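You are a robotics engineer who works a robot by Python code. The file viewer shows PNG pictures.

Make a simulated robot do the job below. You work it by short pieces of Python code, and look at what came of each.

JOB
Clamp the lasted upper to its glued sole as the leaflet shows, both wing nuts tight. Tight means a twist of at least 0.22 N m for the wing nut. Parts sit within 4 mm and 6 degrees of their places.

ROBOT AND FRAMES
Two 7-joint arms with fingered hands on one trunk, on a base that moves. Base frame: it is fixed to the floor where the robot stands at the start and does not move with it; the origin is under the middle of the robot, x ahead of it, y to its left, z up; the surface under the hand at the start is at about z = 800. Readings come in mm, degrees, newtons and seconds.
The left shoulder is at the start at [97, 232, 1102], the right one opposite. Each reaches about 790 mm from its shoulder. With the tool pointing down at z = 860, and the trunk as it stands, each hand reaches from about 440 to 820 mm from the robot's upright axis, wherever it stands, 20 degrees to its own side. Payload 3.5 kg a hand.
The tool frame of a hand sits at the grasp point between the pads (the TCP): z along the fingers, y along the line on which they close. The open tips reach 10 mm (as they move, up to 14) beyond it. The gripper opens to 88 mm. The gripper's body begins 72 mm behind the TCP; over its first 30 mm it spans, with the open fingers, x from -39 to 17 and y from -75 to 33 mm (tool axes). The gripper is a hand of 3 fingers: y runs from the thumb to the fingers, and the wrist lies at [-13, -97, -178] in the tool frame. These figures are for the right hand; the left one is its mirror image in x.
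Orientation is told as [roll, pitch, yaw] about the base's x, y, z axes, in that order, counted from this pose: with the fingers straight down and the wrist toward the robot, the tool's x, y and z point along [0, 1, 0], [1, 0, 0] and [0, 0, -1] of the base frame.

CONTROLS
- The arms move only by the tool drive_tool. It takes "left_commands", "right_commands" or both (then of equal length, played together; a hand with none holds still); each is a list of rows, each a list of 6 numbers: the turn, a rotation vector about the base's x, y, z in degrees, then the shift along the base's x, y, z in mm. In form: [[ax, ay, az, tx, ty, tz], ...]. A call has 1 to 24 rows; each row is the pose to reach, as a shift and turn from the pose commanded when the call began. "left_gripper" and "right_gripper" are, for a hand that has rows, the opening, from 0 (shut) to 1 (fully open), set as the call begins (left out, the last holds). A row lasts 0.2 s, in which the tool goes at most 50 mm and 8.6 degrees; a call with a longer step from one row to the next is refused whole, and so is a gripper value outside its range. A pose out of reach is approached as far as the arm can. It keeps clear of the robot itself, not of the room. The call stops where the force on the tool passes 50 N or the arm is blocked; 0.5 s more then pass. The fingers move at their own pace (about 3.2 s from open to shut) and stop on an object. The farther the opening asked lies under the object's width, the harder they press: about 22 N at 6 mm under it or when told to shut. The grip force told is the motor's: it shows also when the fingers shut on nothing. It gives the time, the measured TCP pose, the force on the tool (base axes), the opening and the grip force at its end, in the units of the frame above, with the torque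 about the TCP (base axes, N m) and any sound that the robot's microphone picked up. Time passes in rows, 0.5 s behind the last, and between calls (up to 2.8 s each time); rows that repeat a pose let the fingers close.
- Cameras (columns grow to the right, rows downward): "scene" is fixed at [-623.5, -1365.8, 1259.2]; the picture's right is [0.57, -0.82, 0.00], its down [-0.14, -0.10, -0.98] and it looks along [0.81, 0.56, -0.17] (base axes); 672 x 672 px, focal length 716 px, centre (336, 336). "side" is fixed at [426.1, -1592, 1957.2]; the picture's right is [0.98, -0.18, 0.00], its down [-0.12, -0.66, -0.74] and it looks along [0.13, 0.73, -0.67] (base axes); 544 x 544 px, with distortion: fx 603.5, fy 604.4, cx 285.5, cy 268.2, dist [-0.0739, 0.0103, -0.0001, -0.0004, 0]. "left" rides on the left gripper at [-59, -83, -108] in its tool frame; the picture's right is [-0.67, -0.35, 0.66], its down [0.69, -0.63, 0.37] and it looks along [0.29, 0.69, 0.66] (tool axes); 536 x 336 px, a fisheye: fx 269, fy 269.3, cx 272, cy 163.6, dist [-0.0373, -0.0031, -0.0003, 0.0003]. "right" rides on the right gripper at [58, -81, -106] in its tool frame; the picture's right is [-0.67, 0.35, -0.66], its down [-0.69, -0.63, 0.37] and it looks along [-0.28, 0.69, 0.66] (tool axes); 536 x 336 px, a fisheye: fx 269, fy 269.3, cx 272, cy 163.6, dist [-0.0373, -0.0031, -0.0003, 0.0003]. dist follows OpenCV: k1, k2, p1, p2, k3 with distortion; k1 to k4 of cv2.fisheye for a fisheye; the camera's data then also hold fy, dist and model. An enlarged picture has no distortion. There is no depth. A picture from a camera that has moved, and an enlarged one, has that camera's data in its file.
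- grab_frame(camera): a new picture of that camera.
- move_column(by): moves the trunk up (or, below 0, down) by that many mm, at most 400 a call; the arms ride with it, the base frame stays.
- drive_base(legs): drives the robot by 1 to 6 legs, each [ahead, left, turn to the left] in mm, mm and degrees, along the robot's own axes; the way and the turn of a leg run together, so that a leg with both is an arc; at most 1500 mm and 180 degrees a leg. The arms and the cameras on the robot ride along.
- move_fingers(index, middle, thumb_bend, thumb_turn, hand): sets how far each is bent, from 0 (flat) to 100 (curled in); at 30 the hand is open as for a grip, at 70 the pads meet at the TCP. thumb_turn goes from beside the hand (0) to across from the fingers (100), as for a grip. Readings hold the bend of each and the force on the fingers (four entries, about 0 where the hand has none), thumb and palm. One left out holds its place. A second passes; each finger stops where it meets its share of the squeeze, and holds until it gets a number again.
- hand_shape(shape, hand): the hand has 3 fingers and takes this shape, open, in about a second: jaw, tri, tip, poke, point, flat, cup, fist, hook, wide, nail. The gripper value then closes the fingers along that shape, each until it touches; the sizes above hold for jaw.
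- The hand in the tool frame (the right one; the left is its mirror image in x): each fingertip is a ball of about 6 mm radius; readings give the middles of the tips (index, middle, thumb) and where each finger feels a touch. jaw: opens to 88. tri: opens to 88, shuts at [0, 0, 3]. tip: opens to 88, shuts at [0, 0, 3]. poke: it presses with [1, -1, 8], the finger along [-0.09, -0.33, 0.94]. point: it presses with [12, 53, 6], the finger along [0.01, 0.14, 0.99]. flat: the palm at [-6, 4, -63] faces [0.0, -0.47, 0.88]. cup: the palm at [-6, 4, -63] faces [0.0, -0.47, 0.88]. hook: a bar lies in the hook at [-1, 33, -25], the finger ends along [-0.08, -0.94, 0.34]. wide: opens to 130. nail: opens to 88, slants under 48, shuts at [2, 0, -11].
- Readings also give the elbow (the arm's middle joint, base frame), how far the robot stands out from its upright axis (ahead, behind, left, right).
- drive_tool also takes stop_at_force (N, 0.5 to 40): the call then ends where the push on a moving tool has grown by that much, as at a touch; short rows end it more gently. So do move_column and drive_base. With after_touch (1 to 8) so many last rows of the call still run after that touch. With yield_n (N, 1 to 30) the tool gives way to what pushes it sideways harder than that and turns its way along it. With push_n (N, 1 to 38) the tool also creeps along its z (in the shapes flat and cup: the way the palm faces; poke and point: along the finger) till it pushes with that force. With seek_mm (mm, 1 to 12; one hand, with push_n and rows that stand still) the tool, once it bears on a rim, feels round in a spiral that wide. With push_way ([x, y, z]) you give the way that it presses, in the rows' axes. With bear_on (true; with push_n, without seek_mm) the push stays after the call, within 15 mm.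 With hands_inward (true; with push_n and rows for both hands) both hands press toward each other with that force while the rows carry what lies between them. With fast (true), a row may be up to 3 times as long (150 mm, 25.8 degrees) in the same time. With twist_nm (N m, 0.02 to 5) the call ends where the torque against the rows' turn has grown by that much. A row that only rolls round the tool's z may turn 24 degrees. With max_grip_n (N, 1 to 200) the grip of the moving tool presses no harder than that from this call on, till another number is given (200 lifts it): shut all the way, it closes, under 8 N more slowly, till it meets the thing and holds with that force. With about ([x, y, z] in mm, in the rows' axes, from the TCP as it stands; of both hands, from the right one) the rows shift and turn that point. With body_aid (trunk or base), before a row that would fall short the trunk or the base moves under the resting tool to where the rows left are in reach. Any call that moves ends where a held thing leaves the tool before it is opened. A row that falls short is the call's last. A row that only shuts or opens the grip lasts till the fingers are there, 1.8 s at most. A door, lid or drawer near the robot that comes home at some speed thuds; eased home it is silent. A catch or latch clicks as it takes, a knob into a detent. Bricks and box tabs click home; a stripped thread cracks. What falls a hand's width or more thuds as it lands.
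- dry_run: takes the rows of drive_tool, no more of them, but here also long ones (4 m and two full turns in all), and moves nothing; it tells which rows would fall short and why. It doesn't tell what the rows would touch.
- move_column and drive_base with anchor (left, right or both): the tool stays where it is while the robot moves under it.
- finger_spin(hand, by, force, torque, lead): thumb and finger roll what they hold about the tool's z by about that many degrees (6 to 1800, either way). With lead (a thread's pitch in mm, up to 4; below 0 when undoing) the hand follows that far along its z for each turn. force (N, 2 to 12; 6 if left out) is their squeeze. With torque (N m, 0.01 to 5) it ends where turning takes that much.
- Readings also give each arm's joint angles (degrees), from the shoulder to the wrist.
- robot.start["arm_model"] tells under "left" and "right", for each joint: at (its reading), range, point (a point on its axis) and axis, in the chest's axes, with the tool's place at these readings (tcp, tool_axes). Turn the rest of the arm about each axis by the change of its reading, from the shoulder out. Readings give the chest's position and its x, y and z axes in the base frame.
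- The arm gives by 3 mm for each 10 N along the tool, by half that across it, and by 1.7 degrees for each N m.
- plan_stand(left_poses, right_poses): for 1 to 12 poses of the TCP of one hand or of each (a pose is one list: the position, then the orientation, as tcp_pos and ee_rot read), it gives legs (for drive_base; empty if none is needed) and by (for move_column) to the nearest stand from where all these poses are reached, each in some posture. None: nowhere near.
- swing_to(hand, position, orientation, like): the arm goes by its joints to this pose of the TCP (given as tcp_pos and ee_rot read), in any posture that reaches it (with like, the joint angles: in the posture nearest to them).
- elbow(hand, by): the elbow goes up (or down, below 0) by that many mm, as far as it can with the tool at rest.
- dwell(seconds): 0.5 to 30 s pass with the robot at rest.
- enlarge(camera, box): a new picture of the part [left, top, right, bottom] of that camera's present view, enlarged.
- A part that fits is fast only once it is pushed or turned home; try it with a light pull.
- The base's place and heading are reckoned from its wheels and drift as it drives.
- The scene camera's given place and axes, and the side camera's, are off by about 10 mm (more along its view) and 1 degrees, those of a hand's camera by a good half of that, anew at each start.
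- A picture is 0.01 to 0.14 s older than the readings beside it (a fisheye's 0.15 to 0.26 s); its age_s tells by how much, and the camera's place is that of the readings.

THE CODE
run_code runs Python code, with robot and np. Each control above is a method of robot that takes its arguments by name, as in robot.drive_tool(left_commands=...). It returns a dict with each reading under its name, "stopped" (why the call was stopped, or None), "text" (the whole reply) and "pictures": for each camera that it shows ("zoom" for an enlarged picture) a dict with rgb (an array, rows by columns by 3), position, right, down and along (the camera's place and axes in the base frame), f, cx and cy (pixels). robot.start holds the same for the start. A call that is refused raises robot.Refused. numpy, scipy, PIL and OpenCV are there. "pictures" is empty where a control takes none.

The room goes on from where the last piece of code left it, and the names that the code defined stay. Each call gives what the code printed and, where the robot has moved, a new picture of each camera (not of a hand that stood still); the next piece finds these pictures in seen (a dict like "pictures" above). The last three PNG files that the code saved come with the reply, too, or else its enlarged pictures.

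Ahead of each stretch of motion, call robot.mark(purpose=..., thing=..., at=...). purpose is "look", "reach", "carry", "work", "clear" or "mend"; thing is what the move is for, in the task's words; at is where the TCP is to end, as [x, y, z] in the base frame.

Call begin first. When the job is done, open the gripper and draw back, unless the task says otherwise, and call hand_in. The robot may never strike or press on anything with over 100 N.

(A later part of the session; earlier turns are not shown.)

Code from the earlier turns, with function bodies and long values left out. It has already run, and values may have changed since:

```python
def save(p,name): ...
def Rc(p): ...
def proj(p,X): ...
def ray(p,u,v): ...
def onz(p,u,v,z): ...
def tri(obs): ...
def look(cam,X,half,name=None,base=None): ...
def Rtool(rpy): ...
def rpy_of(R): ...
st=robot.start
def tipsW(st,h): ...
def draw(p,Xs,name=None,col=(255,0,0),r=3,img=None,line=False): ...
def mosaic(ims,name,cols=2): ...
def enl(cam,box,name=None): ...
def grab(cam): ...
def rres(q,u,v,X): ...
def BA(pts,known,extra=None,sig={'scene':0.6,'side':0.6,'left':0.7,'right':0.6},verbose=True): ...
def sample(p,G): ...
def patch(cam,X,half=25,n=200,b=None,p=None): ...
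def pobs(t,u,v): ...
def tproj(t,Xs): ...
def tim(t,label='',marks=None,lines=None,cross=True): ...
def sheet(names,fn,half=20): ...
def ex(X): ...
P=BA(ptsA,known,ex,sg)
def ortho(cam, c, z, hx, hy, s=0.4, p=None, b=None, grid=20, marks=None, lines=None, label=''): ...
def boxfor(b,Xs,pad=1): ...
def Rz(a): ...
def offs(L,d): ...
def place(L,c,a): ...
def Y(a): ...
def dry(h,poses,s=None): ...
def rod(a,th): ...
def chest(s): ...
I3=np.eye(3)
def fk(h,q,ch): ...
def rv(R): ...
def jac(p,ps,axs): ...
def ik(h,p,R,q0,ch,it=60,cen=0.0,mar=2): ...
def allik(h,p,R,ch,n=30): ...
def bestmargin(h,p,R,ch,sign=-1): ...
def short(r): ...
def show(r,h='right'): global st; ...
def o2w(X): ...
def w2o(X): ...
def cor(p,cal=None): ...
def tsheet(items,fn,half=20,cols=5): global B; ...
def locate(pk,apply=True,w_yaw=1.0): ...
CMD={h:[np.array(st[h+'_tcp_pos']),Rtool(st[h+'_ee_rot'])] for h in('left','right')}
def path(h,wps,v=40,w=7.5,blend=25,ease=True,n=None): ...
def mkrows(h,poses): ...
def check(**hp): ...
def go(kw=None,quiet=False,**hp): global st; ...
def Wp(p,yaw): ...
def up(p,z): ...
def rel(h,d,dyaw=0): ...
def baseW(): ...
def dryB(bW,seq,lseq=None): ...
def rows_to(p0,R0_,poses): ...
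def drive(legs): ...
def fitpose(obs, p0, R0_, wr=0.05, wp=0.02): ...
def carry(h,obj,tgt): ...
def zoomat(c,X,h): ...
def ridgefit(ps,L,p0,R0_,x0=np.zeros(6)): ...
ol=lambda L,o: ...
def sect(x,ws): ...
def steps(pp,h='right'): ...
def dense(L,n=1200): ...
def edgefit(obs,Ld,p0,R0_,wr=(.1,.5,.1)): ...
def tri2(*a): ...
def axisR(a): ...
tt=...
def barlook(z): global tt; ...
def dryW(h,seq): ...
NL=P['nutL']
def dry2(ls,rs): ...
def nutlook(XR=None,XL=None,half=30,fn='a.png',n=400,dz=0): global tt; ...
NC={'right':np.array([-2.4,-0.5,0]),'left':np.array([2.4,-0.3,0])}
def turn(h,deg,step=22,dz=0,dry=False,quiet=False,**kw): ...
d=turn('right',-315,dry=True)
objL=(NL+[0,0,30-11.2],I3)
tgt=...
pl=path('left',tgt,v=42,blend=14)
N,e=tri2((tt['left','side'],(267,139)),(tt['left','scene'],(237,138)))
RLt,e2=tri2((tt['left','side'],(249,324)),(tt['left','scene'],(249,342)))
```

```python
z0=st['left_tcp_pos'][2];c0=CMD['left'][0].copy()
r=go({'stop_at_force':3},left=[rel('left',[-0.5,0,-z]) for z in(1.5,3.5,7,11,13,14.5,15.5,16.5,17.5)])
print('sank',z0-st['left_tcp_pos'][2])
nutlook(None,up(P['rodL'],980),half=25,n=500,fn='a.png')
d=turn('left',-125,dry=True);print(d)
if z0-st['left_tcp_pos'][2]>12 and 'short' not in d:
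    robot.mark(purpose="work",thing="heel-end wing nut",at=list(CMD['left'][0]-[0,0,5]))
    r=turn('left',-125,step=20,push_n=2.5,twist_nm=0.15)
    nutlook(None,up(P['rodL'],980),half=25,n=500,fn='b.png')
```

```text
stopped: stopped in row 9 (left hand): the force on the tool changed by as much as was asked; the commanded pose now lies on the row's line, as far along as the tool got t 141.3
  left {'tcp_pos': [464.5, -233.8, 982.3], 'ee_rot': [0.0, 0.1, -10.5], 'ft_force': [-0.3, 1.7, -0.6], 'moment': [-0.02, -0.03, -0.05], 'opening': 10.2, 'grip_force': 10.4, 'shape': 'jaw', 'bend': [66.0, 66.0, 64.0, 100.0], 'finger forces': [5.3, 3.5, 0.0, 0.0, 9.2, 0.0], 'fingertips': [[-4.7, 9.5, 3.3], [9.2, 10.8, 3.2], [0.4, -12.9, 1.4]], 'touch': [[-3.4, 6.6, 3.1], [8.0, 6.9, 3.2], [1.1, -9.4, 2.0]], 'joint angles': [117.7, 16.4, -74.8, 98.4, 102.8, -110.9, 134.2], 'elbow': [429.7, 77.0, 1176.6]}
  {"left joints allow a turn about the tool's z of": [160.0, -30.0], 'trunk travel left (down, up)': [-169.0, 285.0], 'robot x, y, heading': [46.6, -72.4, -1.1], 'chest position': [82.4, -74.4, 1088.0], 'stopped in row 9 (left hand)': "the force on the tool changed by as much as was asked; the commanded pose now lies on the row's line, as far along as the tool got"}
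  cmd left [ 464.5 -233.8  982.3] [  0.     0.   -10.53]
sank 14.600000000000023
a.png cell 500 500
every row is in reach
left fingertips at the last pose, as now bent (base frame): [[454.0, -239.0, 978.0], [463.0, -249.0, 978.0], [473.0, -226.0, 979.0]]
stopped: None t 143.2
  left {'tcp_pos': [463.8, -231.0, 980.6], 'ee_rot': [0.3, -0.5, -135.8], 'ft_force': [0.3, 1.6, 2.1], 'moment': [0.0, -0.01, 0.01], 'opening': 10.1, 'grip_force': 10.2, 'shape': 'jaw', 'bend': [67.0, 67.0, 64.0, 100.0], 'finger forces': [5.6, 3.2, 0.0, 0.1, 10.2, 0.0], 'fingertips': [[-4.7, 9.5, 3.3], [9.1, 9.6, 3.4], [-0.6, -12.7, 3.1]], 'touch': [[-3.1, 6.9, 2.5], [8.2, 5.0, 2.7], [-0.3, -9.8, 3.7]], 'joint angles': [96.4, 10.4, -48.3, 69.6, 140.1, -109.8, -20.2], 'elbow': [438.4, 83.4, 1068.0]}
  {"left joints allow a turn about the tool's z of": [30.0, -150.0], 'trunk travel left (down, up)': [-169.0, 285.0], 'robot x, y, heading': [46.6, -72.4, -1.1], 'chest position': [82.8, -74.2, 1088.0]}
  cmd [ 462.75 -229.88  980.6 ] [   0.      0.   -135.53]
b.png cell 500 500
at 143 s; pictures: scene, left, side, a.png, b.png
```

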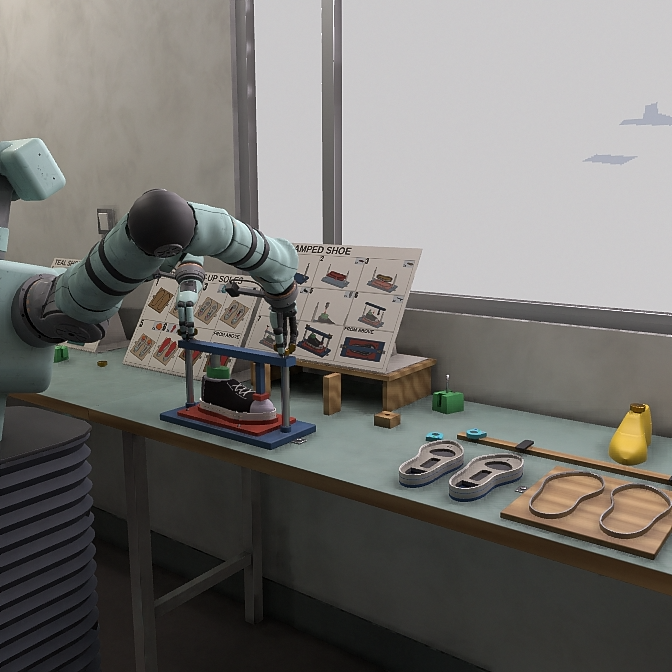

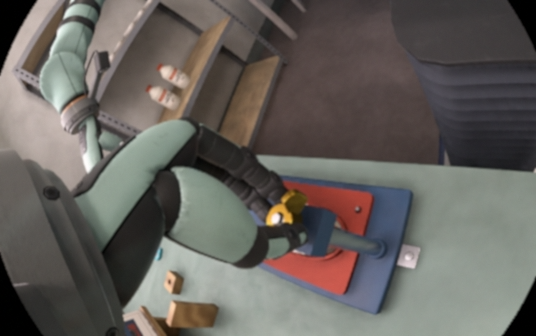

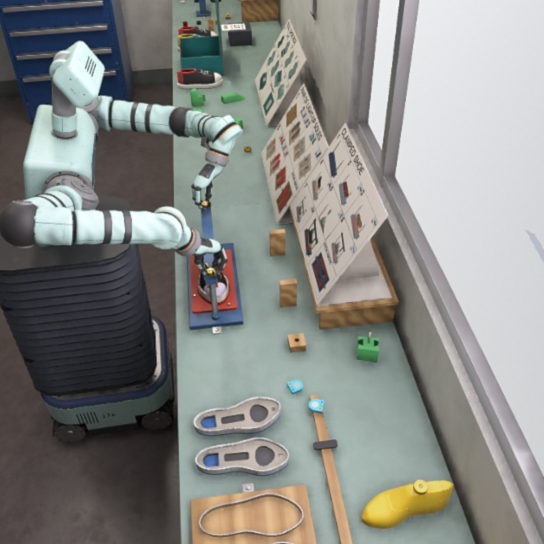

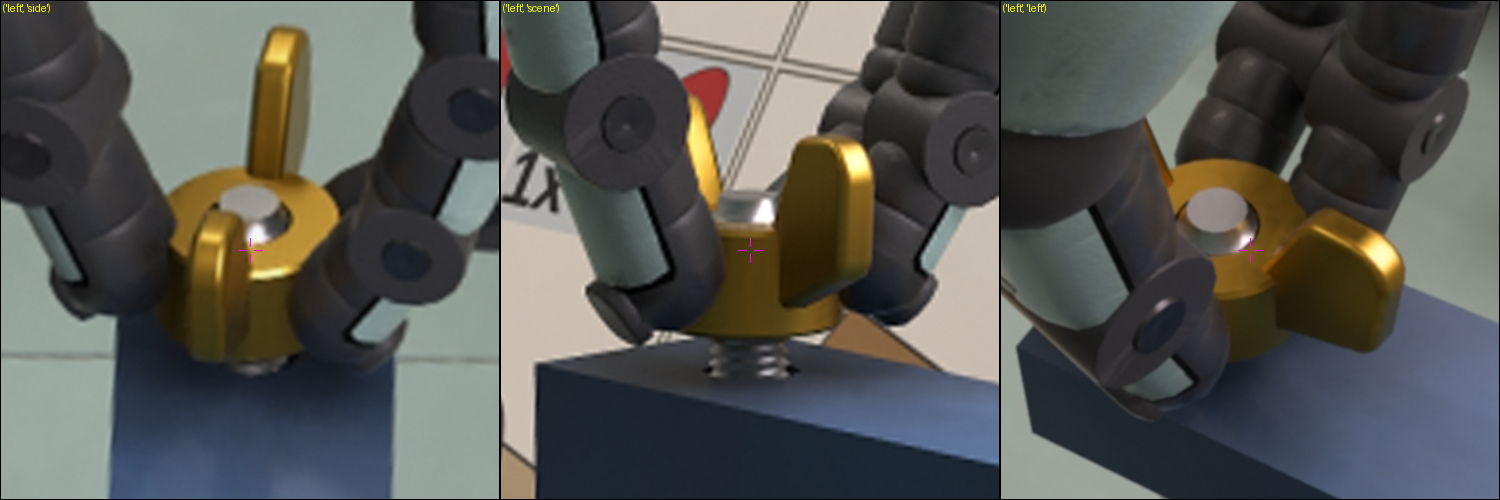

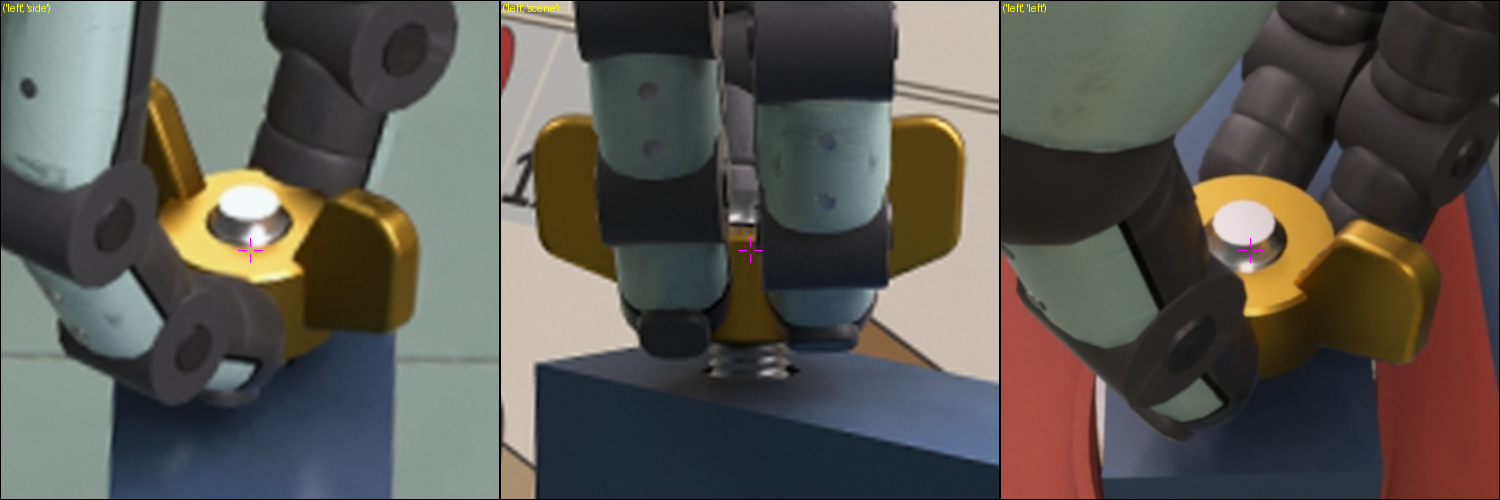

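```python
AX={h:CMD[h][0]+CMD[h][1]@NC[h] for h in CMD};print(AX)
def shift(h,f): return (CMD[h][0]+CMD[h][1]@[0,13*f,0]+[0,0,0.6+6.9*f],CMD[h][1])
fs=[0,0,0,0.1,0.25,0.45,0.65,0.85,1.0]
robot.mark(purpose="work",thing="wing nuts",at=list(shift('right',1)[0]))
r=go({'right_gripper':0.57,'left_gripper':0.57},right=[shift('right',f) for f in fs],left=[shift('left',f) for f in fs])
tsheet([(n,c) for n in('r2','l2') for c in('side','scene')],'b.png',cols=4)
nutlook(up(P['rodR'],982),up(P['rodL'],982),half=35,n=450)
for h,n in(('right','rodR'),('left','rodL')): print(h,o2w(tipsW(st,h))[2]-P[n],CMD[h][0]+CMD[h][1]@st[h+'_fingertips'][2]-AX[h])
```

```text
{'left': array([ 464.64, -231.39,  980.6 ]), 'right': array([ 447.6 , -508.54,  979.7 ])}
stopped: None t 147.3
  left {'tcp_pos': [454.0, -239.4, 986.8], 'ee_rot': [0.2, -0.2, -135.6], 'ft_force': [-0.3, -0.3, -0.3], 'moment': [0.0, -0.02, 0.01], 'opening': 50.1, 'grip_force': 0.1, 'shape': 'jaw', 'bend': [47.0, 47.0, 47.0, 100.0], 'finger forces': [0.0, 0.1, 0.0, 0.1, 0.0, 0.0], 'fingertips': [[-4.8, 31.3, 3.1], [9.3, 30.9, 3.4], [-0.1, -31.7, 2.9]], 'joint angles': [97.6, 9.5, -48.5, 70.2, 139.7, -108.9, -18.6], 'elbow': [437.4, 76.1, 1075.4]}
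  right {'tcp_pos': [459.8, -500.7, 987.8], 'ee_rot': [0.3, 0.2, 18.9], 'ft_force': [0.2, 0.1, 0.7], 'moment': [-0.02, -0.03, -0.02], 'opening': 50.3, 'grip_force': 0.2, 'shape': 'jaw', 'bend': [47.0, 47.0, 48.0, 100.0], 'finger forces': [0.1, 0.0, 0.1, 0.0, 0.0, 0.1], 'fingertips': [[6.0, 29.8, 3.7], [-8.4, 31.3, 3.7], [0.2, -32.0, 2.3]], 'joint angles': [64.3, 127.5, -59.6, 120.7, -70.0, 44.8, 157.0], 'elbow': [90.4, -573.7, 1230.7]}
  {"left joints allow a turn about the tool's z of": [30.0, -140.0], "right joints allow a turn about the tool's z of": [10.0, -340.0], 'trunk travel left (down, up)': [-169.0, 285.0], 'robot x, y, heading': [46.6, -72.4, -1.1], 'chest position': [83.2, -74.8, 1088.0]}
  cmd right [ 459.58 -501.86  987.2 ] [ 0.    0.   19.07]
  cmd left [ 453.47 -238.99  988.1 ] [   0.      0.   -135.53]
b.png cell 200 200
a.png cell 450 450
right [-19.    -1.08  -0.8 ] [-18.33  -3.59   5.2 ]
left [10.9  17.86 -2.63] [11.38 14.67  4.6 ]
at 147 s; pictures: scene, right, left, side, b.png, a.png
```

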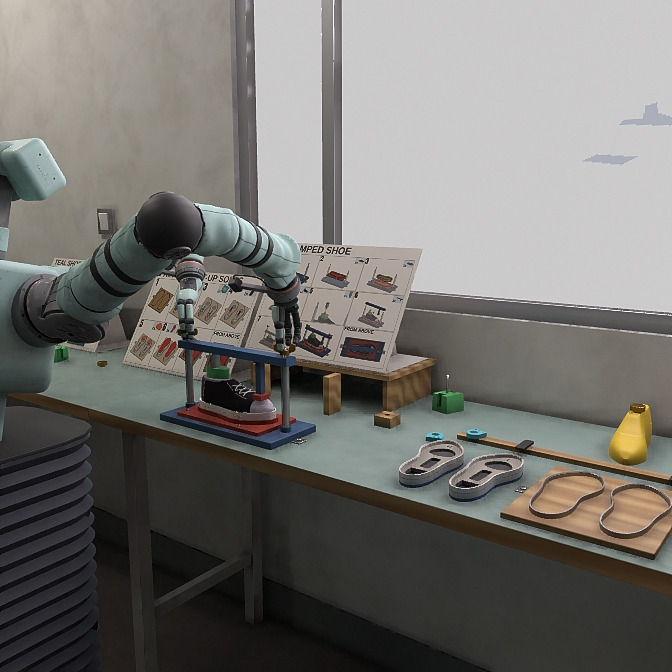

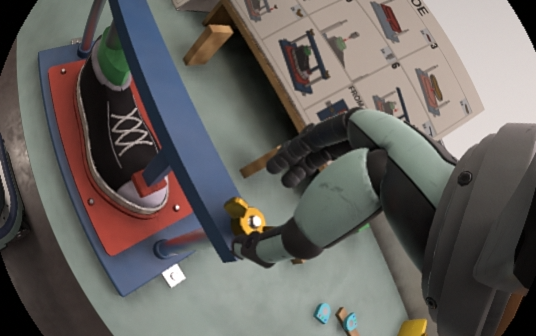

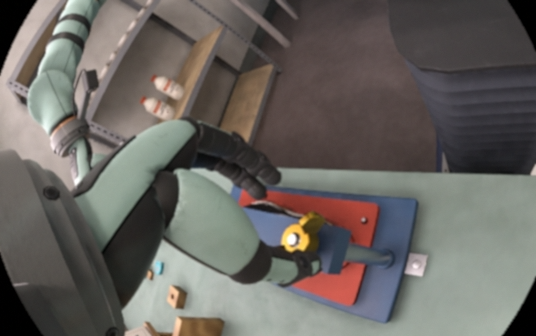

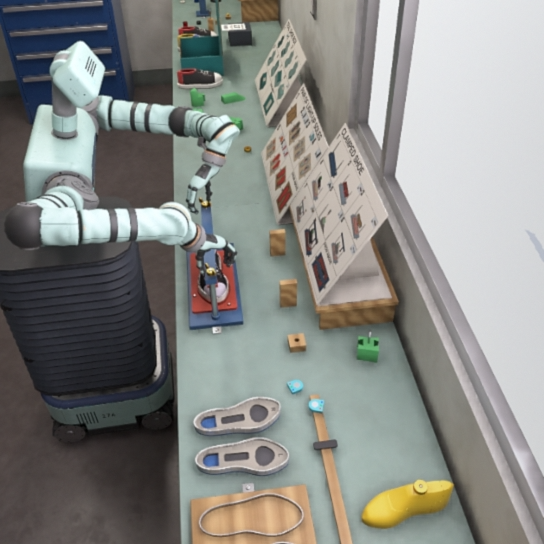

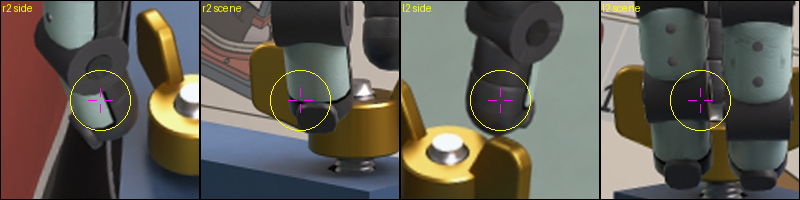

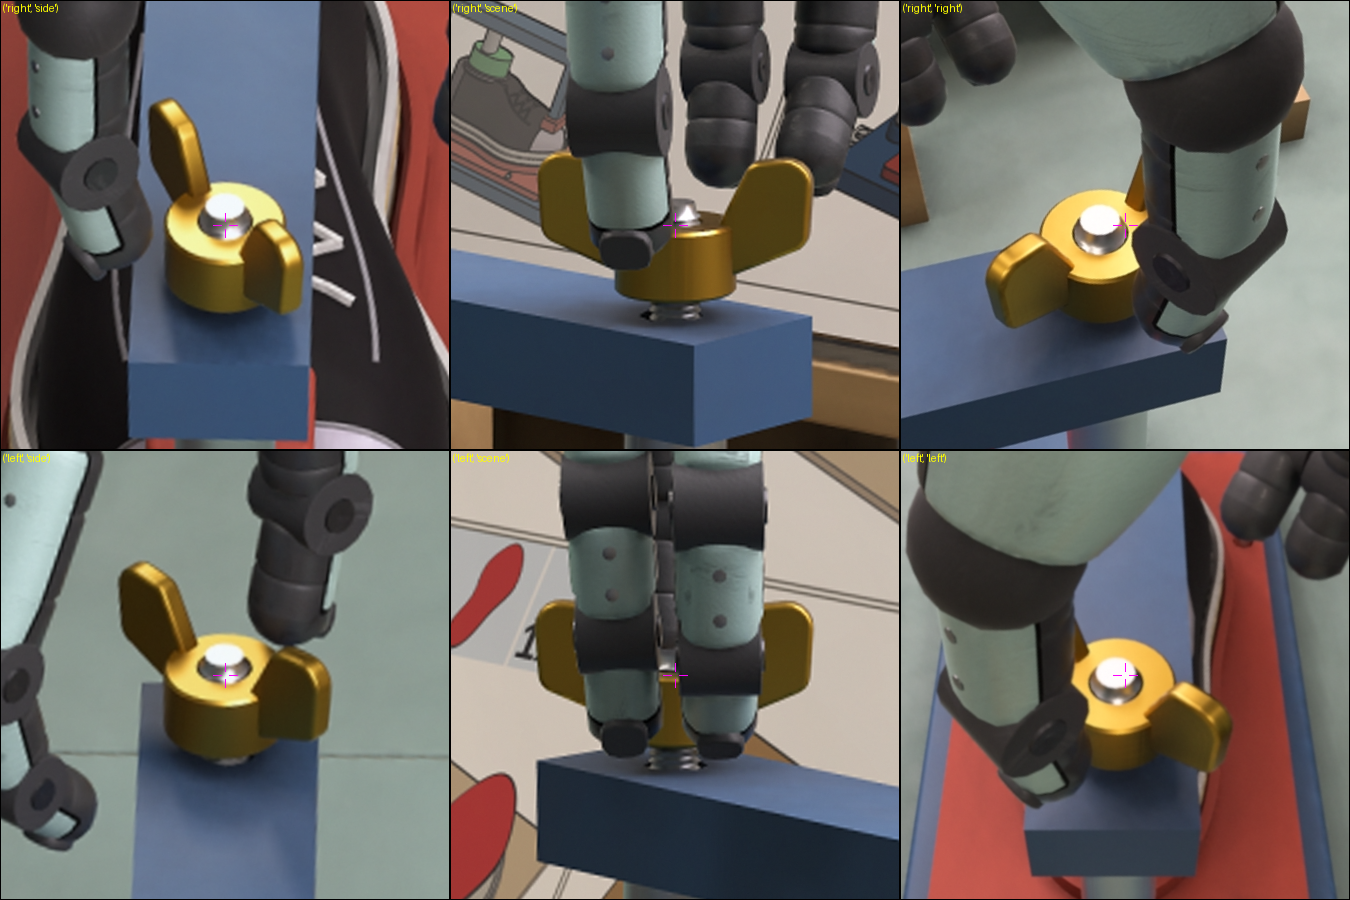

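```python
AX['right']=AX['right']+[0,0.8,0];AX['left']=AX['left']+[0.8,0,0]
TH=np.array([0,-33,0.])
def circ(h,deg,n,dyaw=0,rho=18.3,dz=None):
    v=CMD[h][0]+CMD[h][1]@TH-AX[h];a0=np.degrees(np.arctan2(v[1],v[0]));dz=deg/360*1.25 if dz is None else dz;out=[]
    for i in range(1,n+1):
        f=i/n;a=np.radians(a0+deg*f);R=Rz(dyaw*f)@CMD[h][1]
        out.append((up(AX[h]+rho*np.array([np.cos(a),np.sin(a),0])-R@TH,CMD[h][0][2]+dz*f),R))
    print(h,'thumb azimuth',round(a0),'->',round((a0+deg+180)%360-180))
    return out
pp=circ('right',-420,14,dyaw=80,dz=-1.3);pl=circ('left',-450,14,dyaw=15,dz=-0.4)
if check(right=pp,left=pl):
    r=go(right=pp,left=pl)
    nutlook(up(P['rodR'],980),up(P['rodL'],980),half=25,n=500)
```

```text
right thumb azimuth -166 -> 134
left thumb azimuth 53 -> -37
14 rows; every row is in reach
left fingertips at the last pose, as now bent (base frame): [[443.0, -296.0, 983.0], [455.0, -303.0, 983.0], [479.0, -245.0, 983.0]]
right fingertips at the last pose, as now bent (base frame): [[419.0, -432.0, 982.0], [433.0, -428.0, 983.0], [434.0, -492.0, 984.0]]
stopped: None t 150.5
  left {'tcp_pos': [462.2, -272.9, 986.4], 'ee_rot': [-0.2, 0.0, -120.9], 'ft_force': [0.4, 2.0, 0.2], 'moment': [0.01, -0.04, 0.0], 'opening': 53.3, 'grip_force': 0.0, 'shape': 'jaw', 'bend': [47.0, 47.0, 44.0, 100.0], 'finger forces': [0.1, 0.1, 0.0, 0.0, 1.6, 0.0], 'fingertips': [[-4.8, 31.3, 3.1], [9.3, 30.9, 3.4], [1.6, -36.7, 2.3]], 'touch': [None, None, [1.5, -31.1, 2.2]], 'joint angles': [99.3, 7.6, -49.6, 68.4, 129.2, -98.5, -10.5], 'elbow': [431.4, 64.9, 1077.4]}
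  right {'tcp_pos': [429.2, -461.0, 985.4], 'ee_rot': [0.4, -0.2, 98.9], 'ft_force': [-1.1, -1.0, 0.0], 'moment': [0.0, 0.01, -0.02], 'opening': 49.9, 'grip_force': 0.0, 'shape': 'jaw', 'bend': [47.0, 47.0, 49.0, 97.0], 'finger forces': [0.0, 0.0, 0.0, 0.0, 1.7, 0.1], 'fingertips': [[6.0, 29.8, 3.7], [-8.4, 31.3, 3.7], [4.0, -32.3, 1.8]], 'touch': [None, None, [-0.8, -31.3, 0.1]], 'joint angles': [67.3, 108.3, -54.6, 103.6, -67.1, 100.6, 61.3], 'elbow': [170.1, -596.6, 1181.7]}
  {"left joints allow a turn about the tool's z of": [30.0, -120.0], "right joints allow a turn about the tool's z of": [90.0, -270.0], 'trunk travel left (down, up)': [-169.0, 285.0], 'robot x, y, heading': [46.6, -72.4, -1.1], 'chest position': [83.7, -76.2, 1087.7]}
  cmd right [ 429.62 -462.06  985.9 ] [ 0.    0.   99.07]
  cmd left [ 463.34 -270.76  987.7 ] [   0.      0.   -120.53]
a.png cell 500 500
at 151 s; pictures: scene, right, left, side, a.png
```

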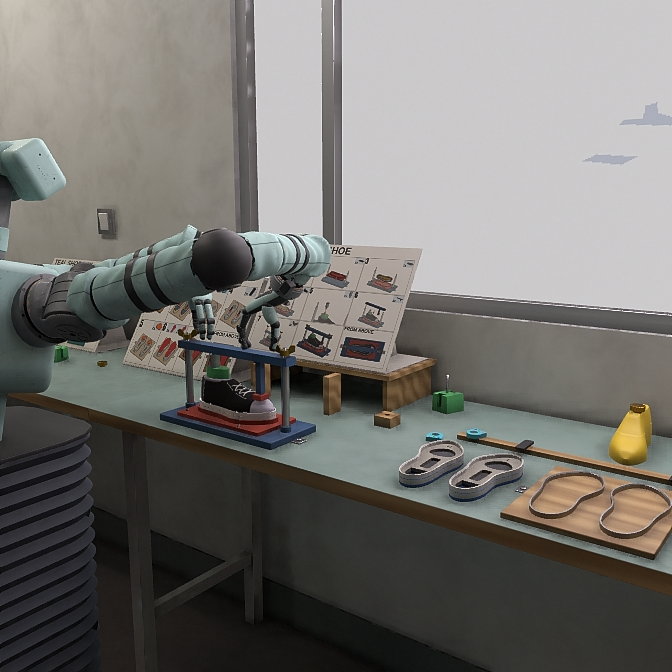

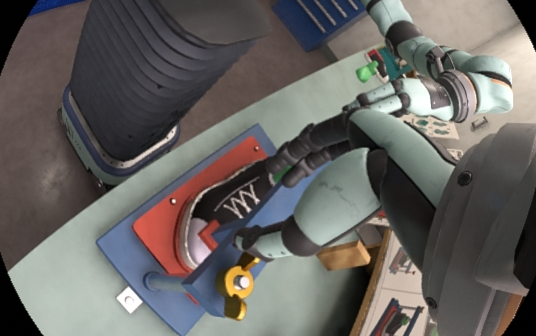

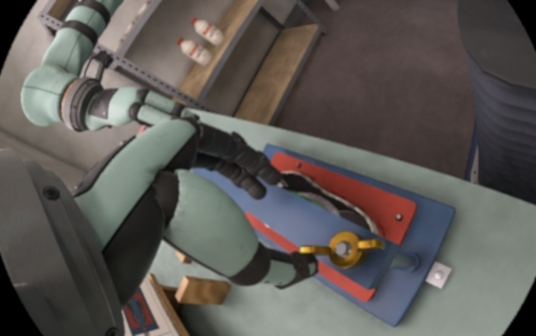

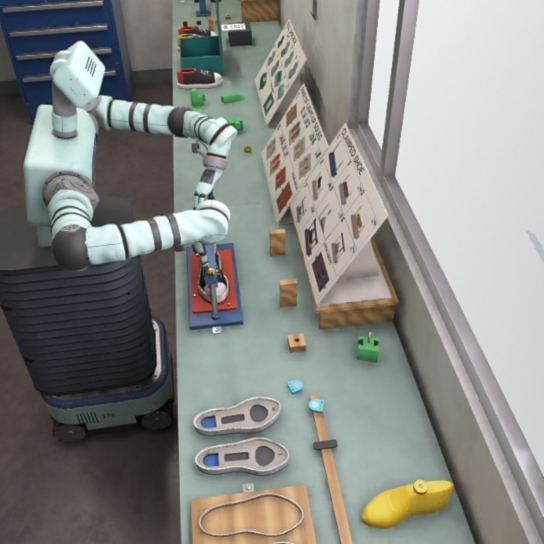

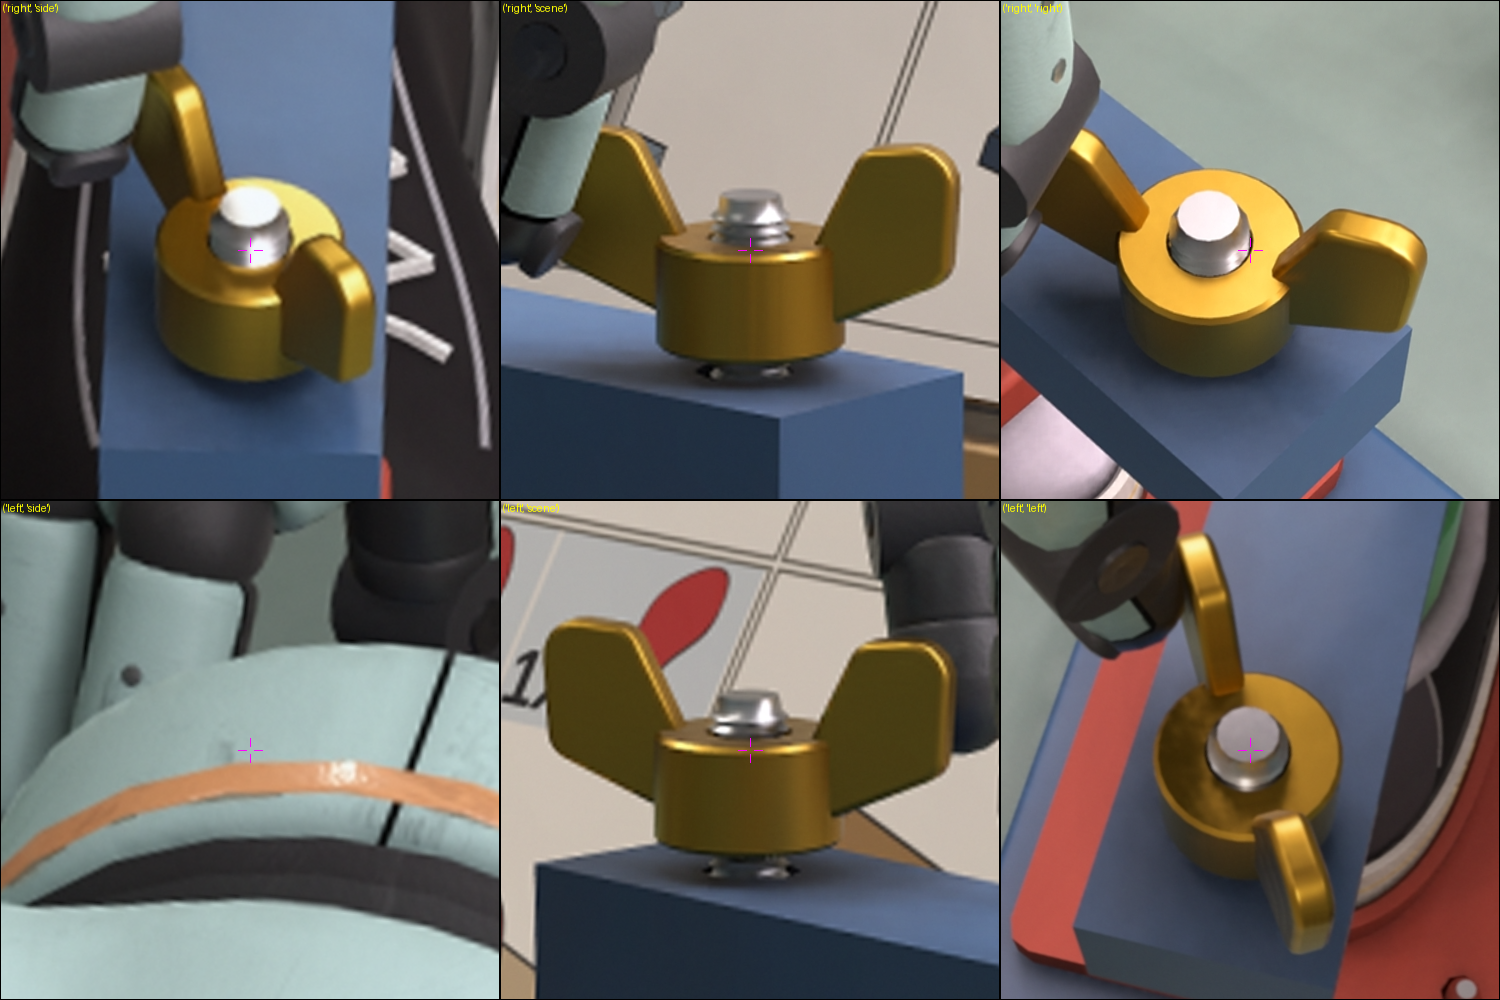

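```python
pp=circ('right',-680,24,dyaw=142,rho=16.8);pl=circ('left',-750,24,dyaw=85,rho=16.8)
if check(right=pp,left=pl):
    r=go(right=pp,left=pl)
    nutlook(up(P['rodR'],980),up(P['rodL'],980),half=25,n=500)
```

```text
right thumb azimuth 134 -> 174
left thumb azimuth -37 -> -67
24 rows; every row is in reach
left fingertips at the last pose, as now bent (base frame): [[521.0, -289.0, 981.0], [529.0, -278.0, 981.0], [474.0, -248.0, 982.0]]
right fingertips at the last pose, as now bent (base frame): [[405.0, -562.0, 980.0], [392.0, -556.0, 981.0], [428.0, -509.0, 982.0]]
stopped: None t 156.6
  left {'tcp_pos': [499.7, -265.7, 984.0], 'ee_rot': [0.0, -0.1, -35.7], 'ft_force': [1.4, 1.9, 1.2], 'moment': [-0.01, 0.0, -0.06], 'opening': 46.5, 'grip_force': 0.1, 'shape': 'jaw', 'bend': [47.0, 47.0, 50.0, 100.0], 'finger forces': [0.0, 0.0, 0.0, 0.0, 2.3, 0.1], 'fingertips': [[-4.8, 31.3, 3.1], [9.3, 30.9, 3.4], [3.1, -27.1, 2.2]], 'touch': [None, None, [-2.1, -34.6, -5.2]], 'joint angles': [110.7, 16.6, -69.1, 90.3, 91.1, -92.1, 93.1], 'elbow': [436.1, 89.5, 1142.4]}
  right {'tcp_pos': [416.4, -534.2, 983.3], 'ee_rot': [0.2, 0.3, -119.2], 'ft_force': [0.5, -1.5, -0.2], 'moment': [0.04, -0.03, -0.04], 'opening': 45.8, 'grip_force': 0.0, 'shape': 'jaw', 'bend': [47.0, 47.0, 51.0, 100.0], 'finger forces': [0.1, 0.0, 0.0, 0.0, 2.3, 0.0], 'fingertips': [[6.0, 29.8, 3.7], [-8.4, 31.3, 3.7], [-0.1, -25.8, 1.5]], 'touch': [None, None, [-1.0, -34.7, -3.9]], 'joint angles': [138.9, 101.4, -126.2, 119.6, -148.1, 145.8, -85.5], 'elbow': [200.8, -579.6, 1215.1]}
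  {"left joints allow a turn about the tool's z of": [100.0, -40.0], "right joints allow a turn about the tool's z of": [230.0, -110.0], 'trunk travel left (down, up)': [-169.0, 285.0], 'robot x, y, heading': [46.6, -72.4, -1.1], 'chest position': [83.3, -74.5, 1088.2]}
  cmd right [ 414.92 -534.95  983.54] [   0.      0.   -118.93]
  cmd left [ 498.93 -266.    985.1 ] [  0.     0.   -35.53]
a.png cell 500 500
at 158 s; pictures: scene, right, left, side, a.png
```

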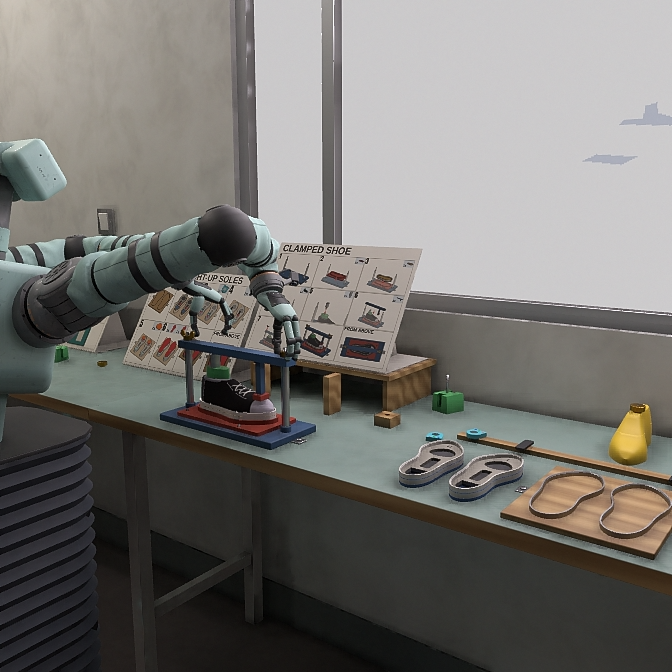

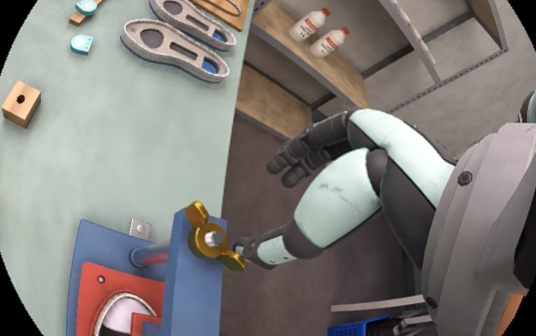

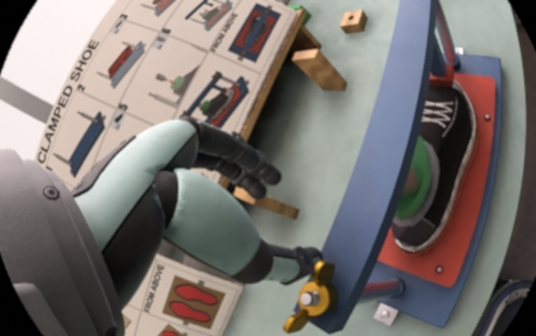

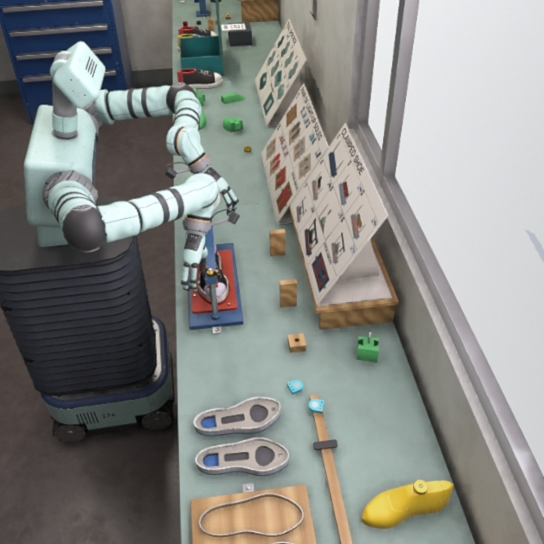

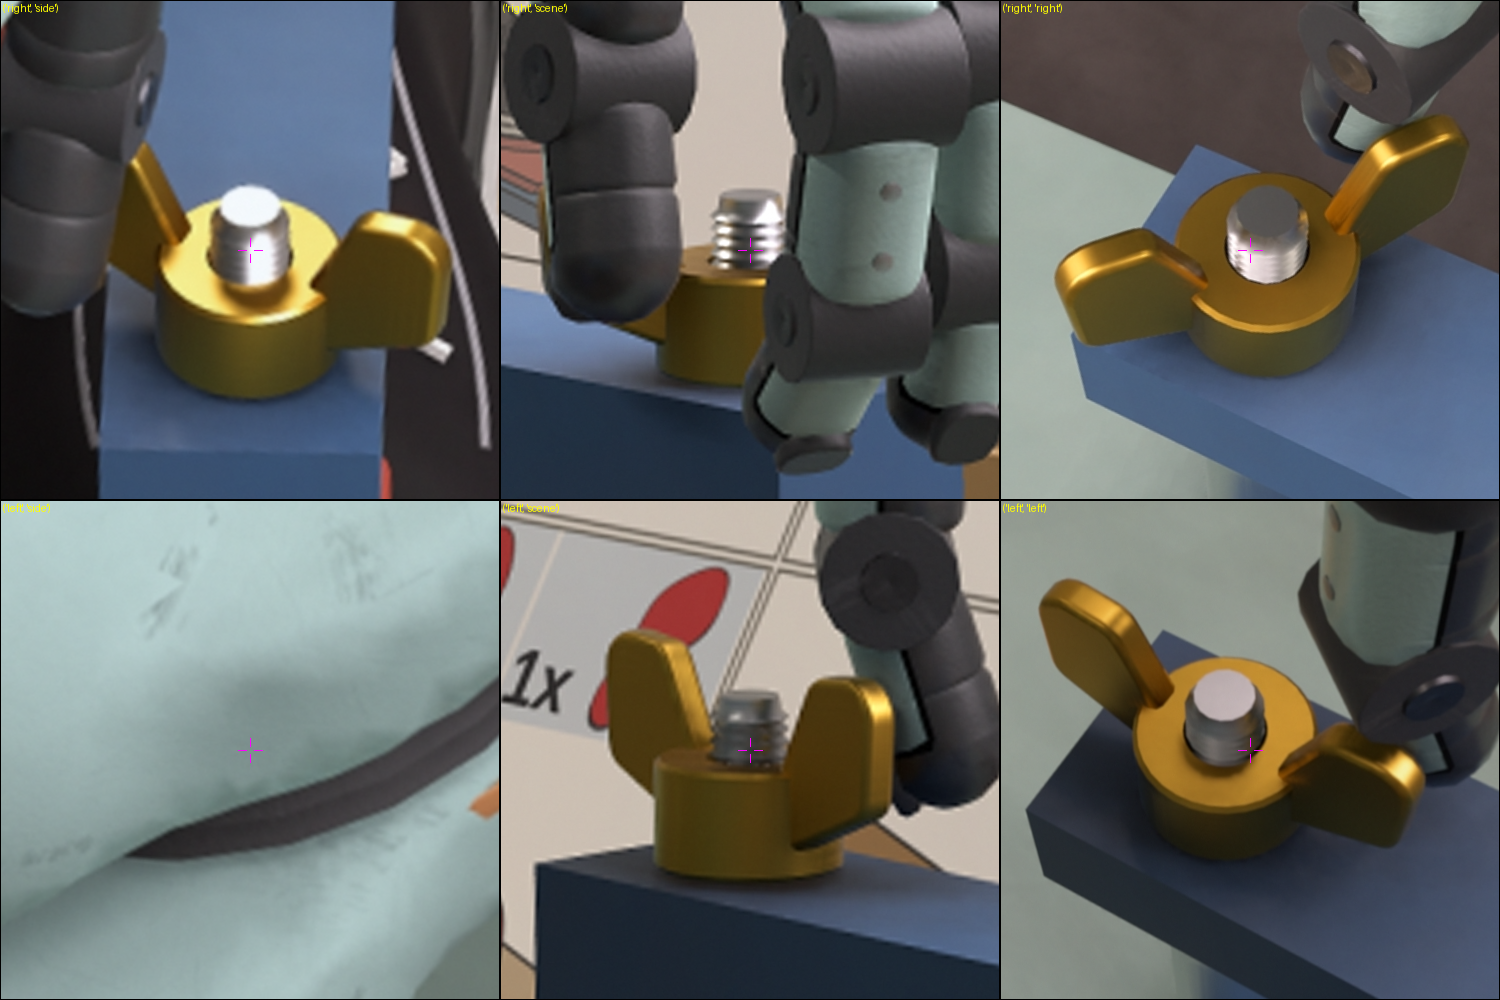

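```python
pp=circ('right',-85,12,dyaw=90,rho=16.8);pl=circ('left',-188,12,dyaw=23,rho=16.8)
if check(right=pp,left=pl):
    r=go(right=pp,left=pl)
    nutlook(up(P['rodR'],980),up(P['rodL'],980),half=25,n=500)
```

```text
right thumb azimuth 174 -> 89
left thumb azimuth -67 -> 105
12 rows; every row is in reach
left fingertips at the last pose, as now bent (base frame): [[522.0, -235.0, 980.0], [525.0, -222.0, 980.0], [462.0, -219.0, 980.0]]
right fingertips at the last pose, as now bent (base frame): [[506.0, -515.0, 979.0], [499.0, -528.0, 980.0], [447.0, -491.0, 982.0]]
stopped: None t 160.7
  left {'tcp_pos': [491.7, -223.4, 983.2], 'ee_rot': [0.1, 0.2, -12.7], 'ft_force': [-2.3, -0.7, 0.0], 'moment': [0.02, 0.02, 0.02], 'opening': 54.2, 'grip_force': 0.1, 'shape': 'jaw', 'bend': [47.0, 47.0, 44.0, 100.0], 'finger forces': [0.0, 0.1, 0.0, 0.0, 2.0, 0.0], 'fingertips': [[-4.8, 31.3, 3.1], [9.3, 30.9, 3.4], [1.8, -33.9, 3.0]], 'touch': [None, None, [3.1, -28.9, 3.2]], 'joint angles': [118.2, 20.5, -77.1, 97.4, 100.3, -103.2, 125.3], 'elbow': [432.5, 99.2, 1184.6]}
  right {'tcp_pos': [475.6, -506.5, 984.6], 'ee_rot': [0.4, 0.0, -29.1], 'ft_force': [-2.2, -0.5, -0.9], 'moment': [-0.03, 0.02, 0.03], 'opening': 54.2, 'grip_force': 0.0, 'shape': 'jaw', 'bend': [47.0, 47.0, 45.0, 99.0], 'finger forces': [0.0, 0.0, 0.1, 0.0, 1.8, 0.0], 'fingertips': [[6.0, 29.8, 3.7], [-8.4, 31.3, 3.7], [1.3, -32.6, 3.2]], 'touch': [None, None, [2.5, -28.3, 3.2]], 'joint angles': [135.6, 118.3, -118.2, 129.9, -136.6, 85.6, -136.3], 'elbow': [126.2, -602.8, 1168.7]}
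  {"left joints allow a turn about the tool's z of": [150.0, -30.0], "right joints allow a turn about the tool's z of": [310.0, -30.0], 'trunk travel left (down, up)': [-169.0, 285.0], 'robot x, y, heading': [46.6, -72.4, -1.1], 'chest position': [82.3, -75.6, 1088.0]}
  cmd right [ 476.68 -506.91  983.24] [  0.     0.   -28.93]
  cmd left [ 493.23 -222.34  984.44] [  0.     0.   -12.53]
a.png cell 500 500
at 161 s; pictures: scene, right, left, side, a.png
```

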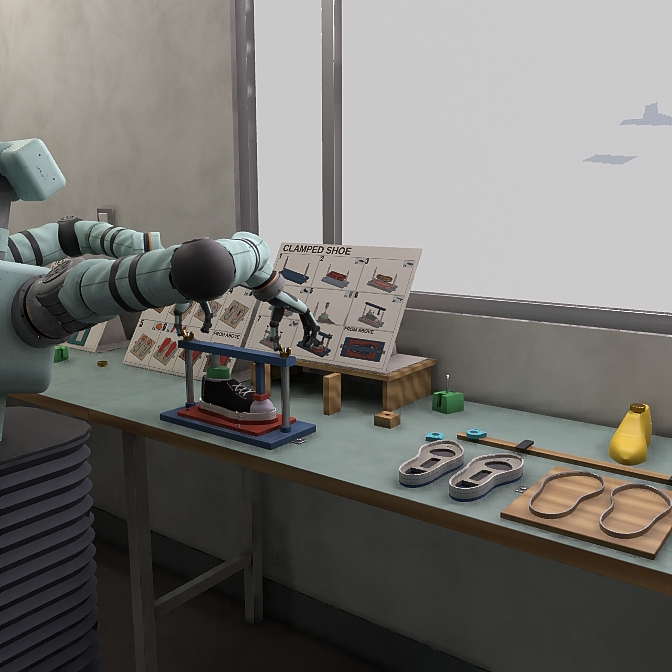

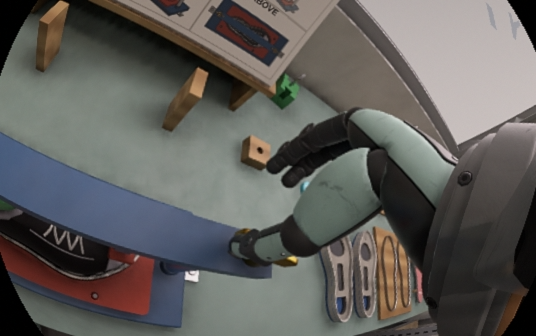

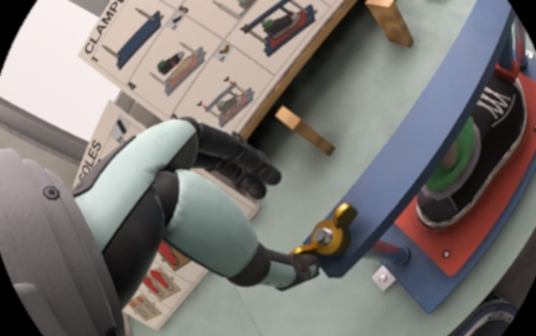

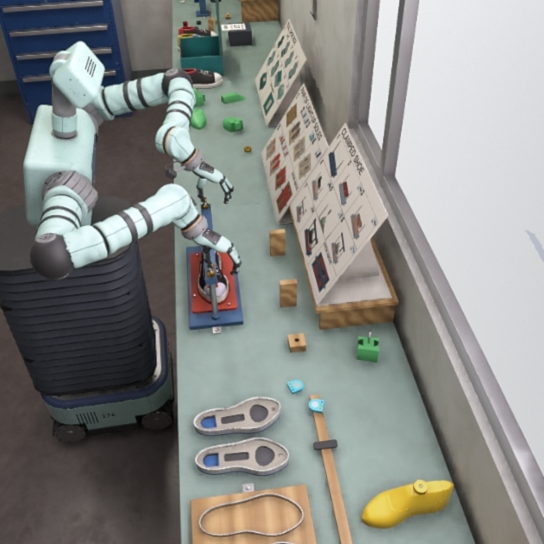

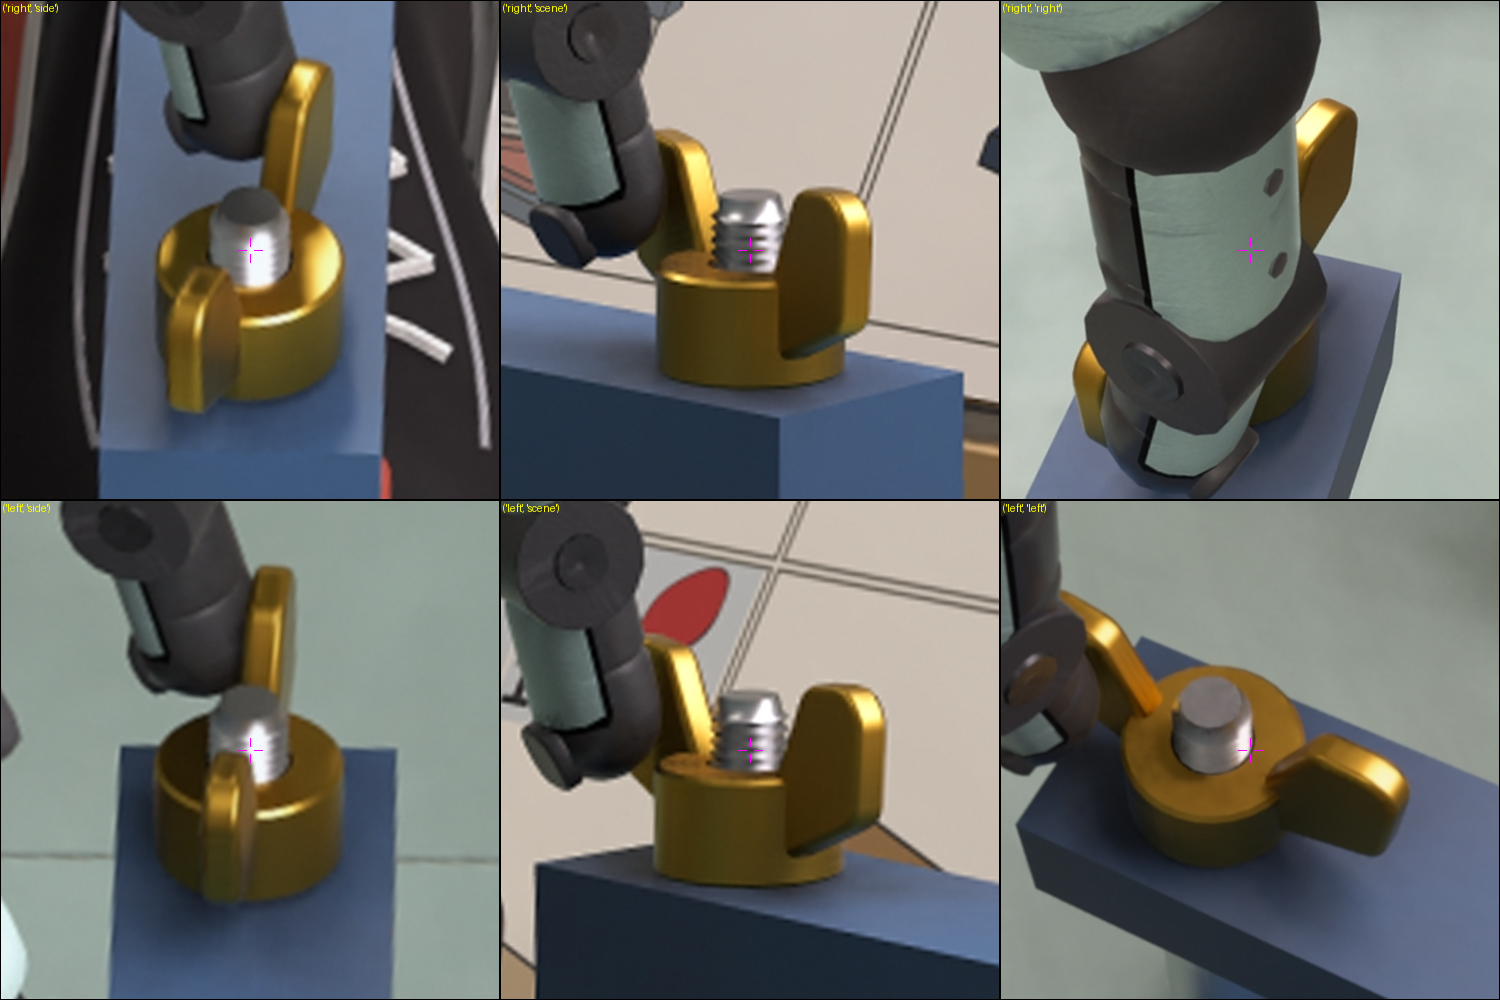

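```python
def gp(h,yaw,z,ax):
    R=Y(yaw);return (up(np.array(ax)-R@NC[h],z),R)
AXg={'right':np.array([448.0,-508.2,0]),'left':np.array([465.4,-231.6,0])}
pp=path('right',[gp('right',-38,CMD['right'][0][2]-6.3,AXg['right'])],n=5);pl=path('left',[gp('left',-26,CMD['left'][0][2]-5.2,AXg['left'])],n=5)
robot.mark(purpose="reach",thing="wing nuts",at=list(pp[-1][0]))
r=go({'right_gripper':0.34,'left_gripper':0.34},right=pp,left=pl)
nutlook(up(P['rodR'],978),up(P['rodL'],978),half=30,n=500)
```

```text
stopped: None t 163.5
  left {'tcp_pos': [463.2, -234.2, 978.1], 'ee_rot': [0.0, 0.0, -26.1], 'ft_force': [0.6, -0.3, -0.6], 'moment': [-0.03, 0.01, -0.02], 'opening': 30.2, 'grip_force': 0.1, 'shape': 'jaw', 'bend': [57.0, 57.0, 57.0, 100.0], 'finger forces': [0.0, 0.1, 0.0, 0.0, 0.0, 0.1], 'fingertips': [[-5.1, 20.6, 2.8], [9.0, 21.5, 3.3], [-0.3, -21.6, 3.3]], 'joint angles': [114.8, 20.8, -74.1, 102.7, 95.2, -98.7, 115.1], 'elbow': [437.7, 105.4, 1168.0]}
  right {'tcp_pos': [449.7, -503.1, 977.7], 'ee_rot': [0.3, 0.1, -38.1], 'ft_force': [0.4, 0.2, 0.0], 'moment': [0.01, -0.03, 0.02], 'opening': 30.7, 'grip_force': 0.1, 'shape': 'jaw', 'bend': [57.0, 56.0, 56.0, 100.0], 'finger forces': [0.0, 0.0, 0.1, 0.0, 0.0, 0.1], 'fingertips': [[5.6, 21.0, 2.7], [-9.3, 20.2, 3.8], [-0.4, -21.6, 1.9]], 'joint angles': [133.3, 120.6, -115.9, 135.6, -143.0, 94.8, -129.3], 'elbow': [116.6, -602.7, 1163.1]}
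  {"left joints allow a turn about the tool's z of": [140.0, -40.0], "right joints allow a turn about the tool's z of": [310.0, -40.0], 'trunk travel left (down, up)': [-169.0, 285.0], 'robot x, y, heading': [46.6, -72.4, -1.1], 'chest position': [82.7, -74.8, 1088.0]}
  cmd right [ 449.87 -506.62  976.94] [  0.   0. -38.]
  cmd left [ 464.62 -233.89  979.24] [  0.   0. -26.]
a.png cell 500 500
at 163 s; pictures: scene, right, left, side, a.png
```

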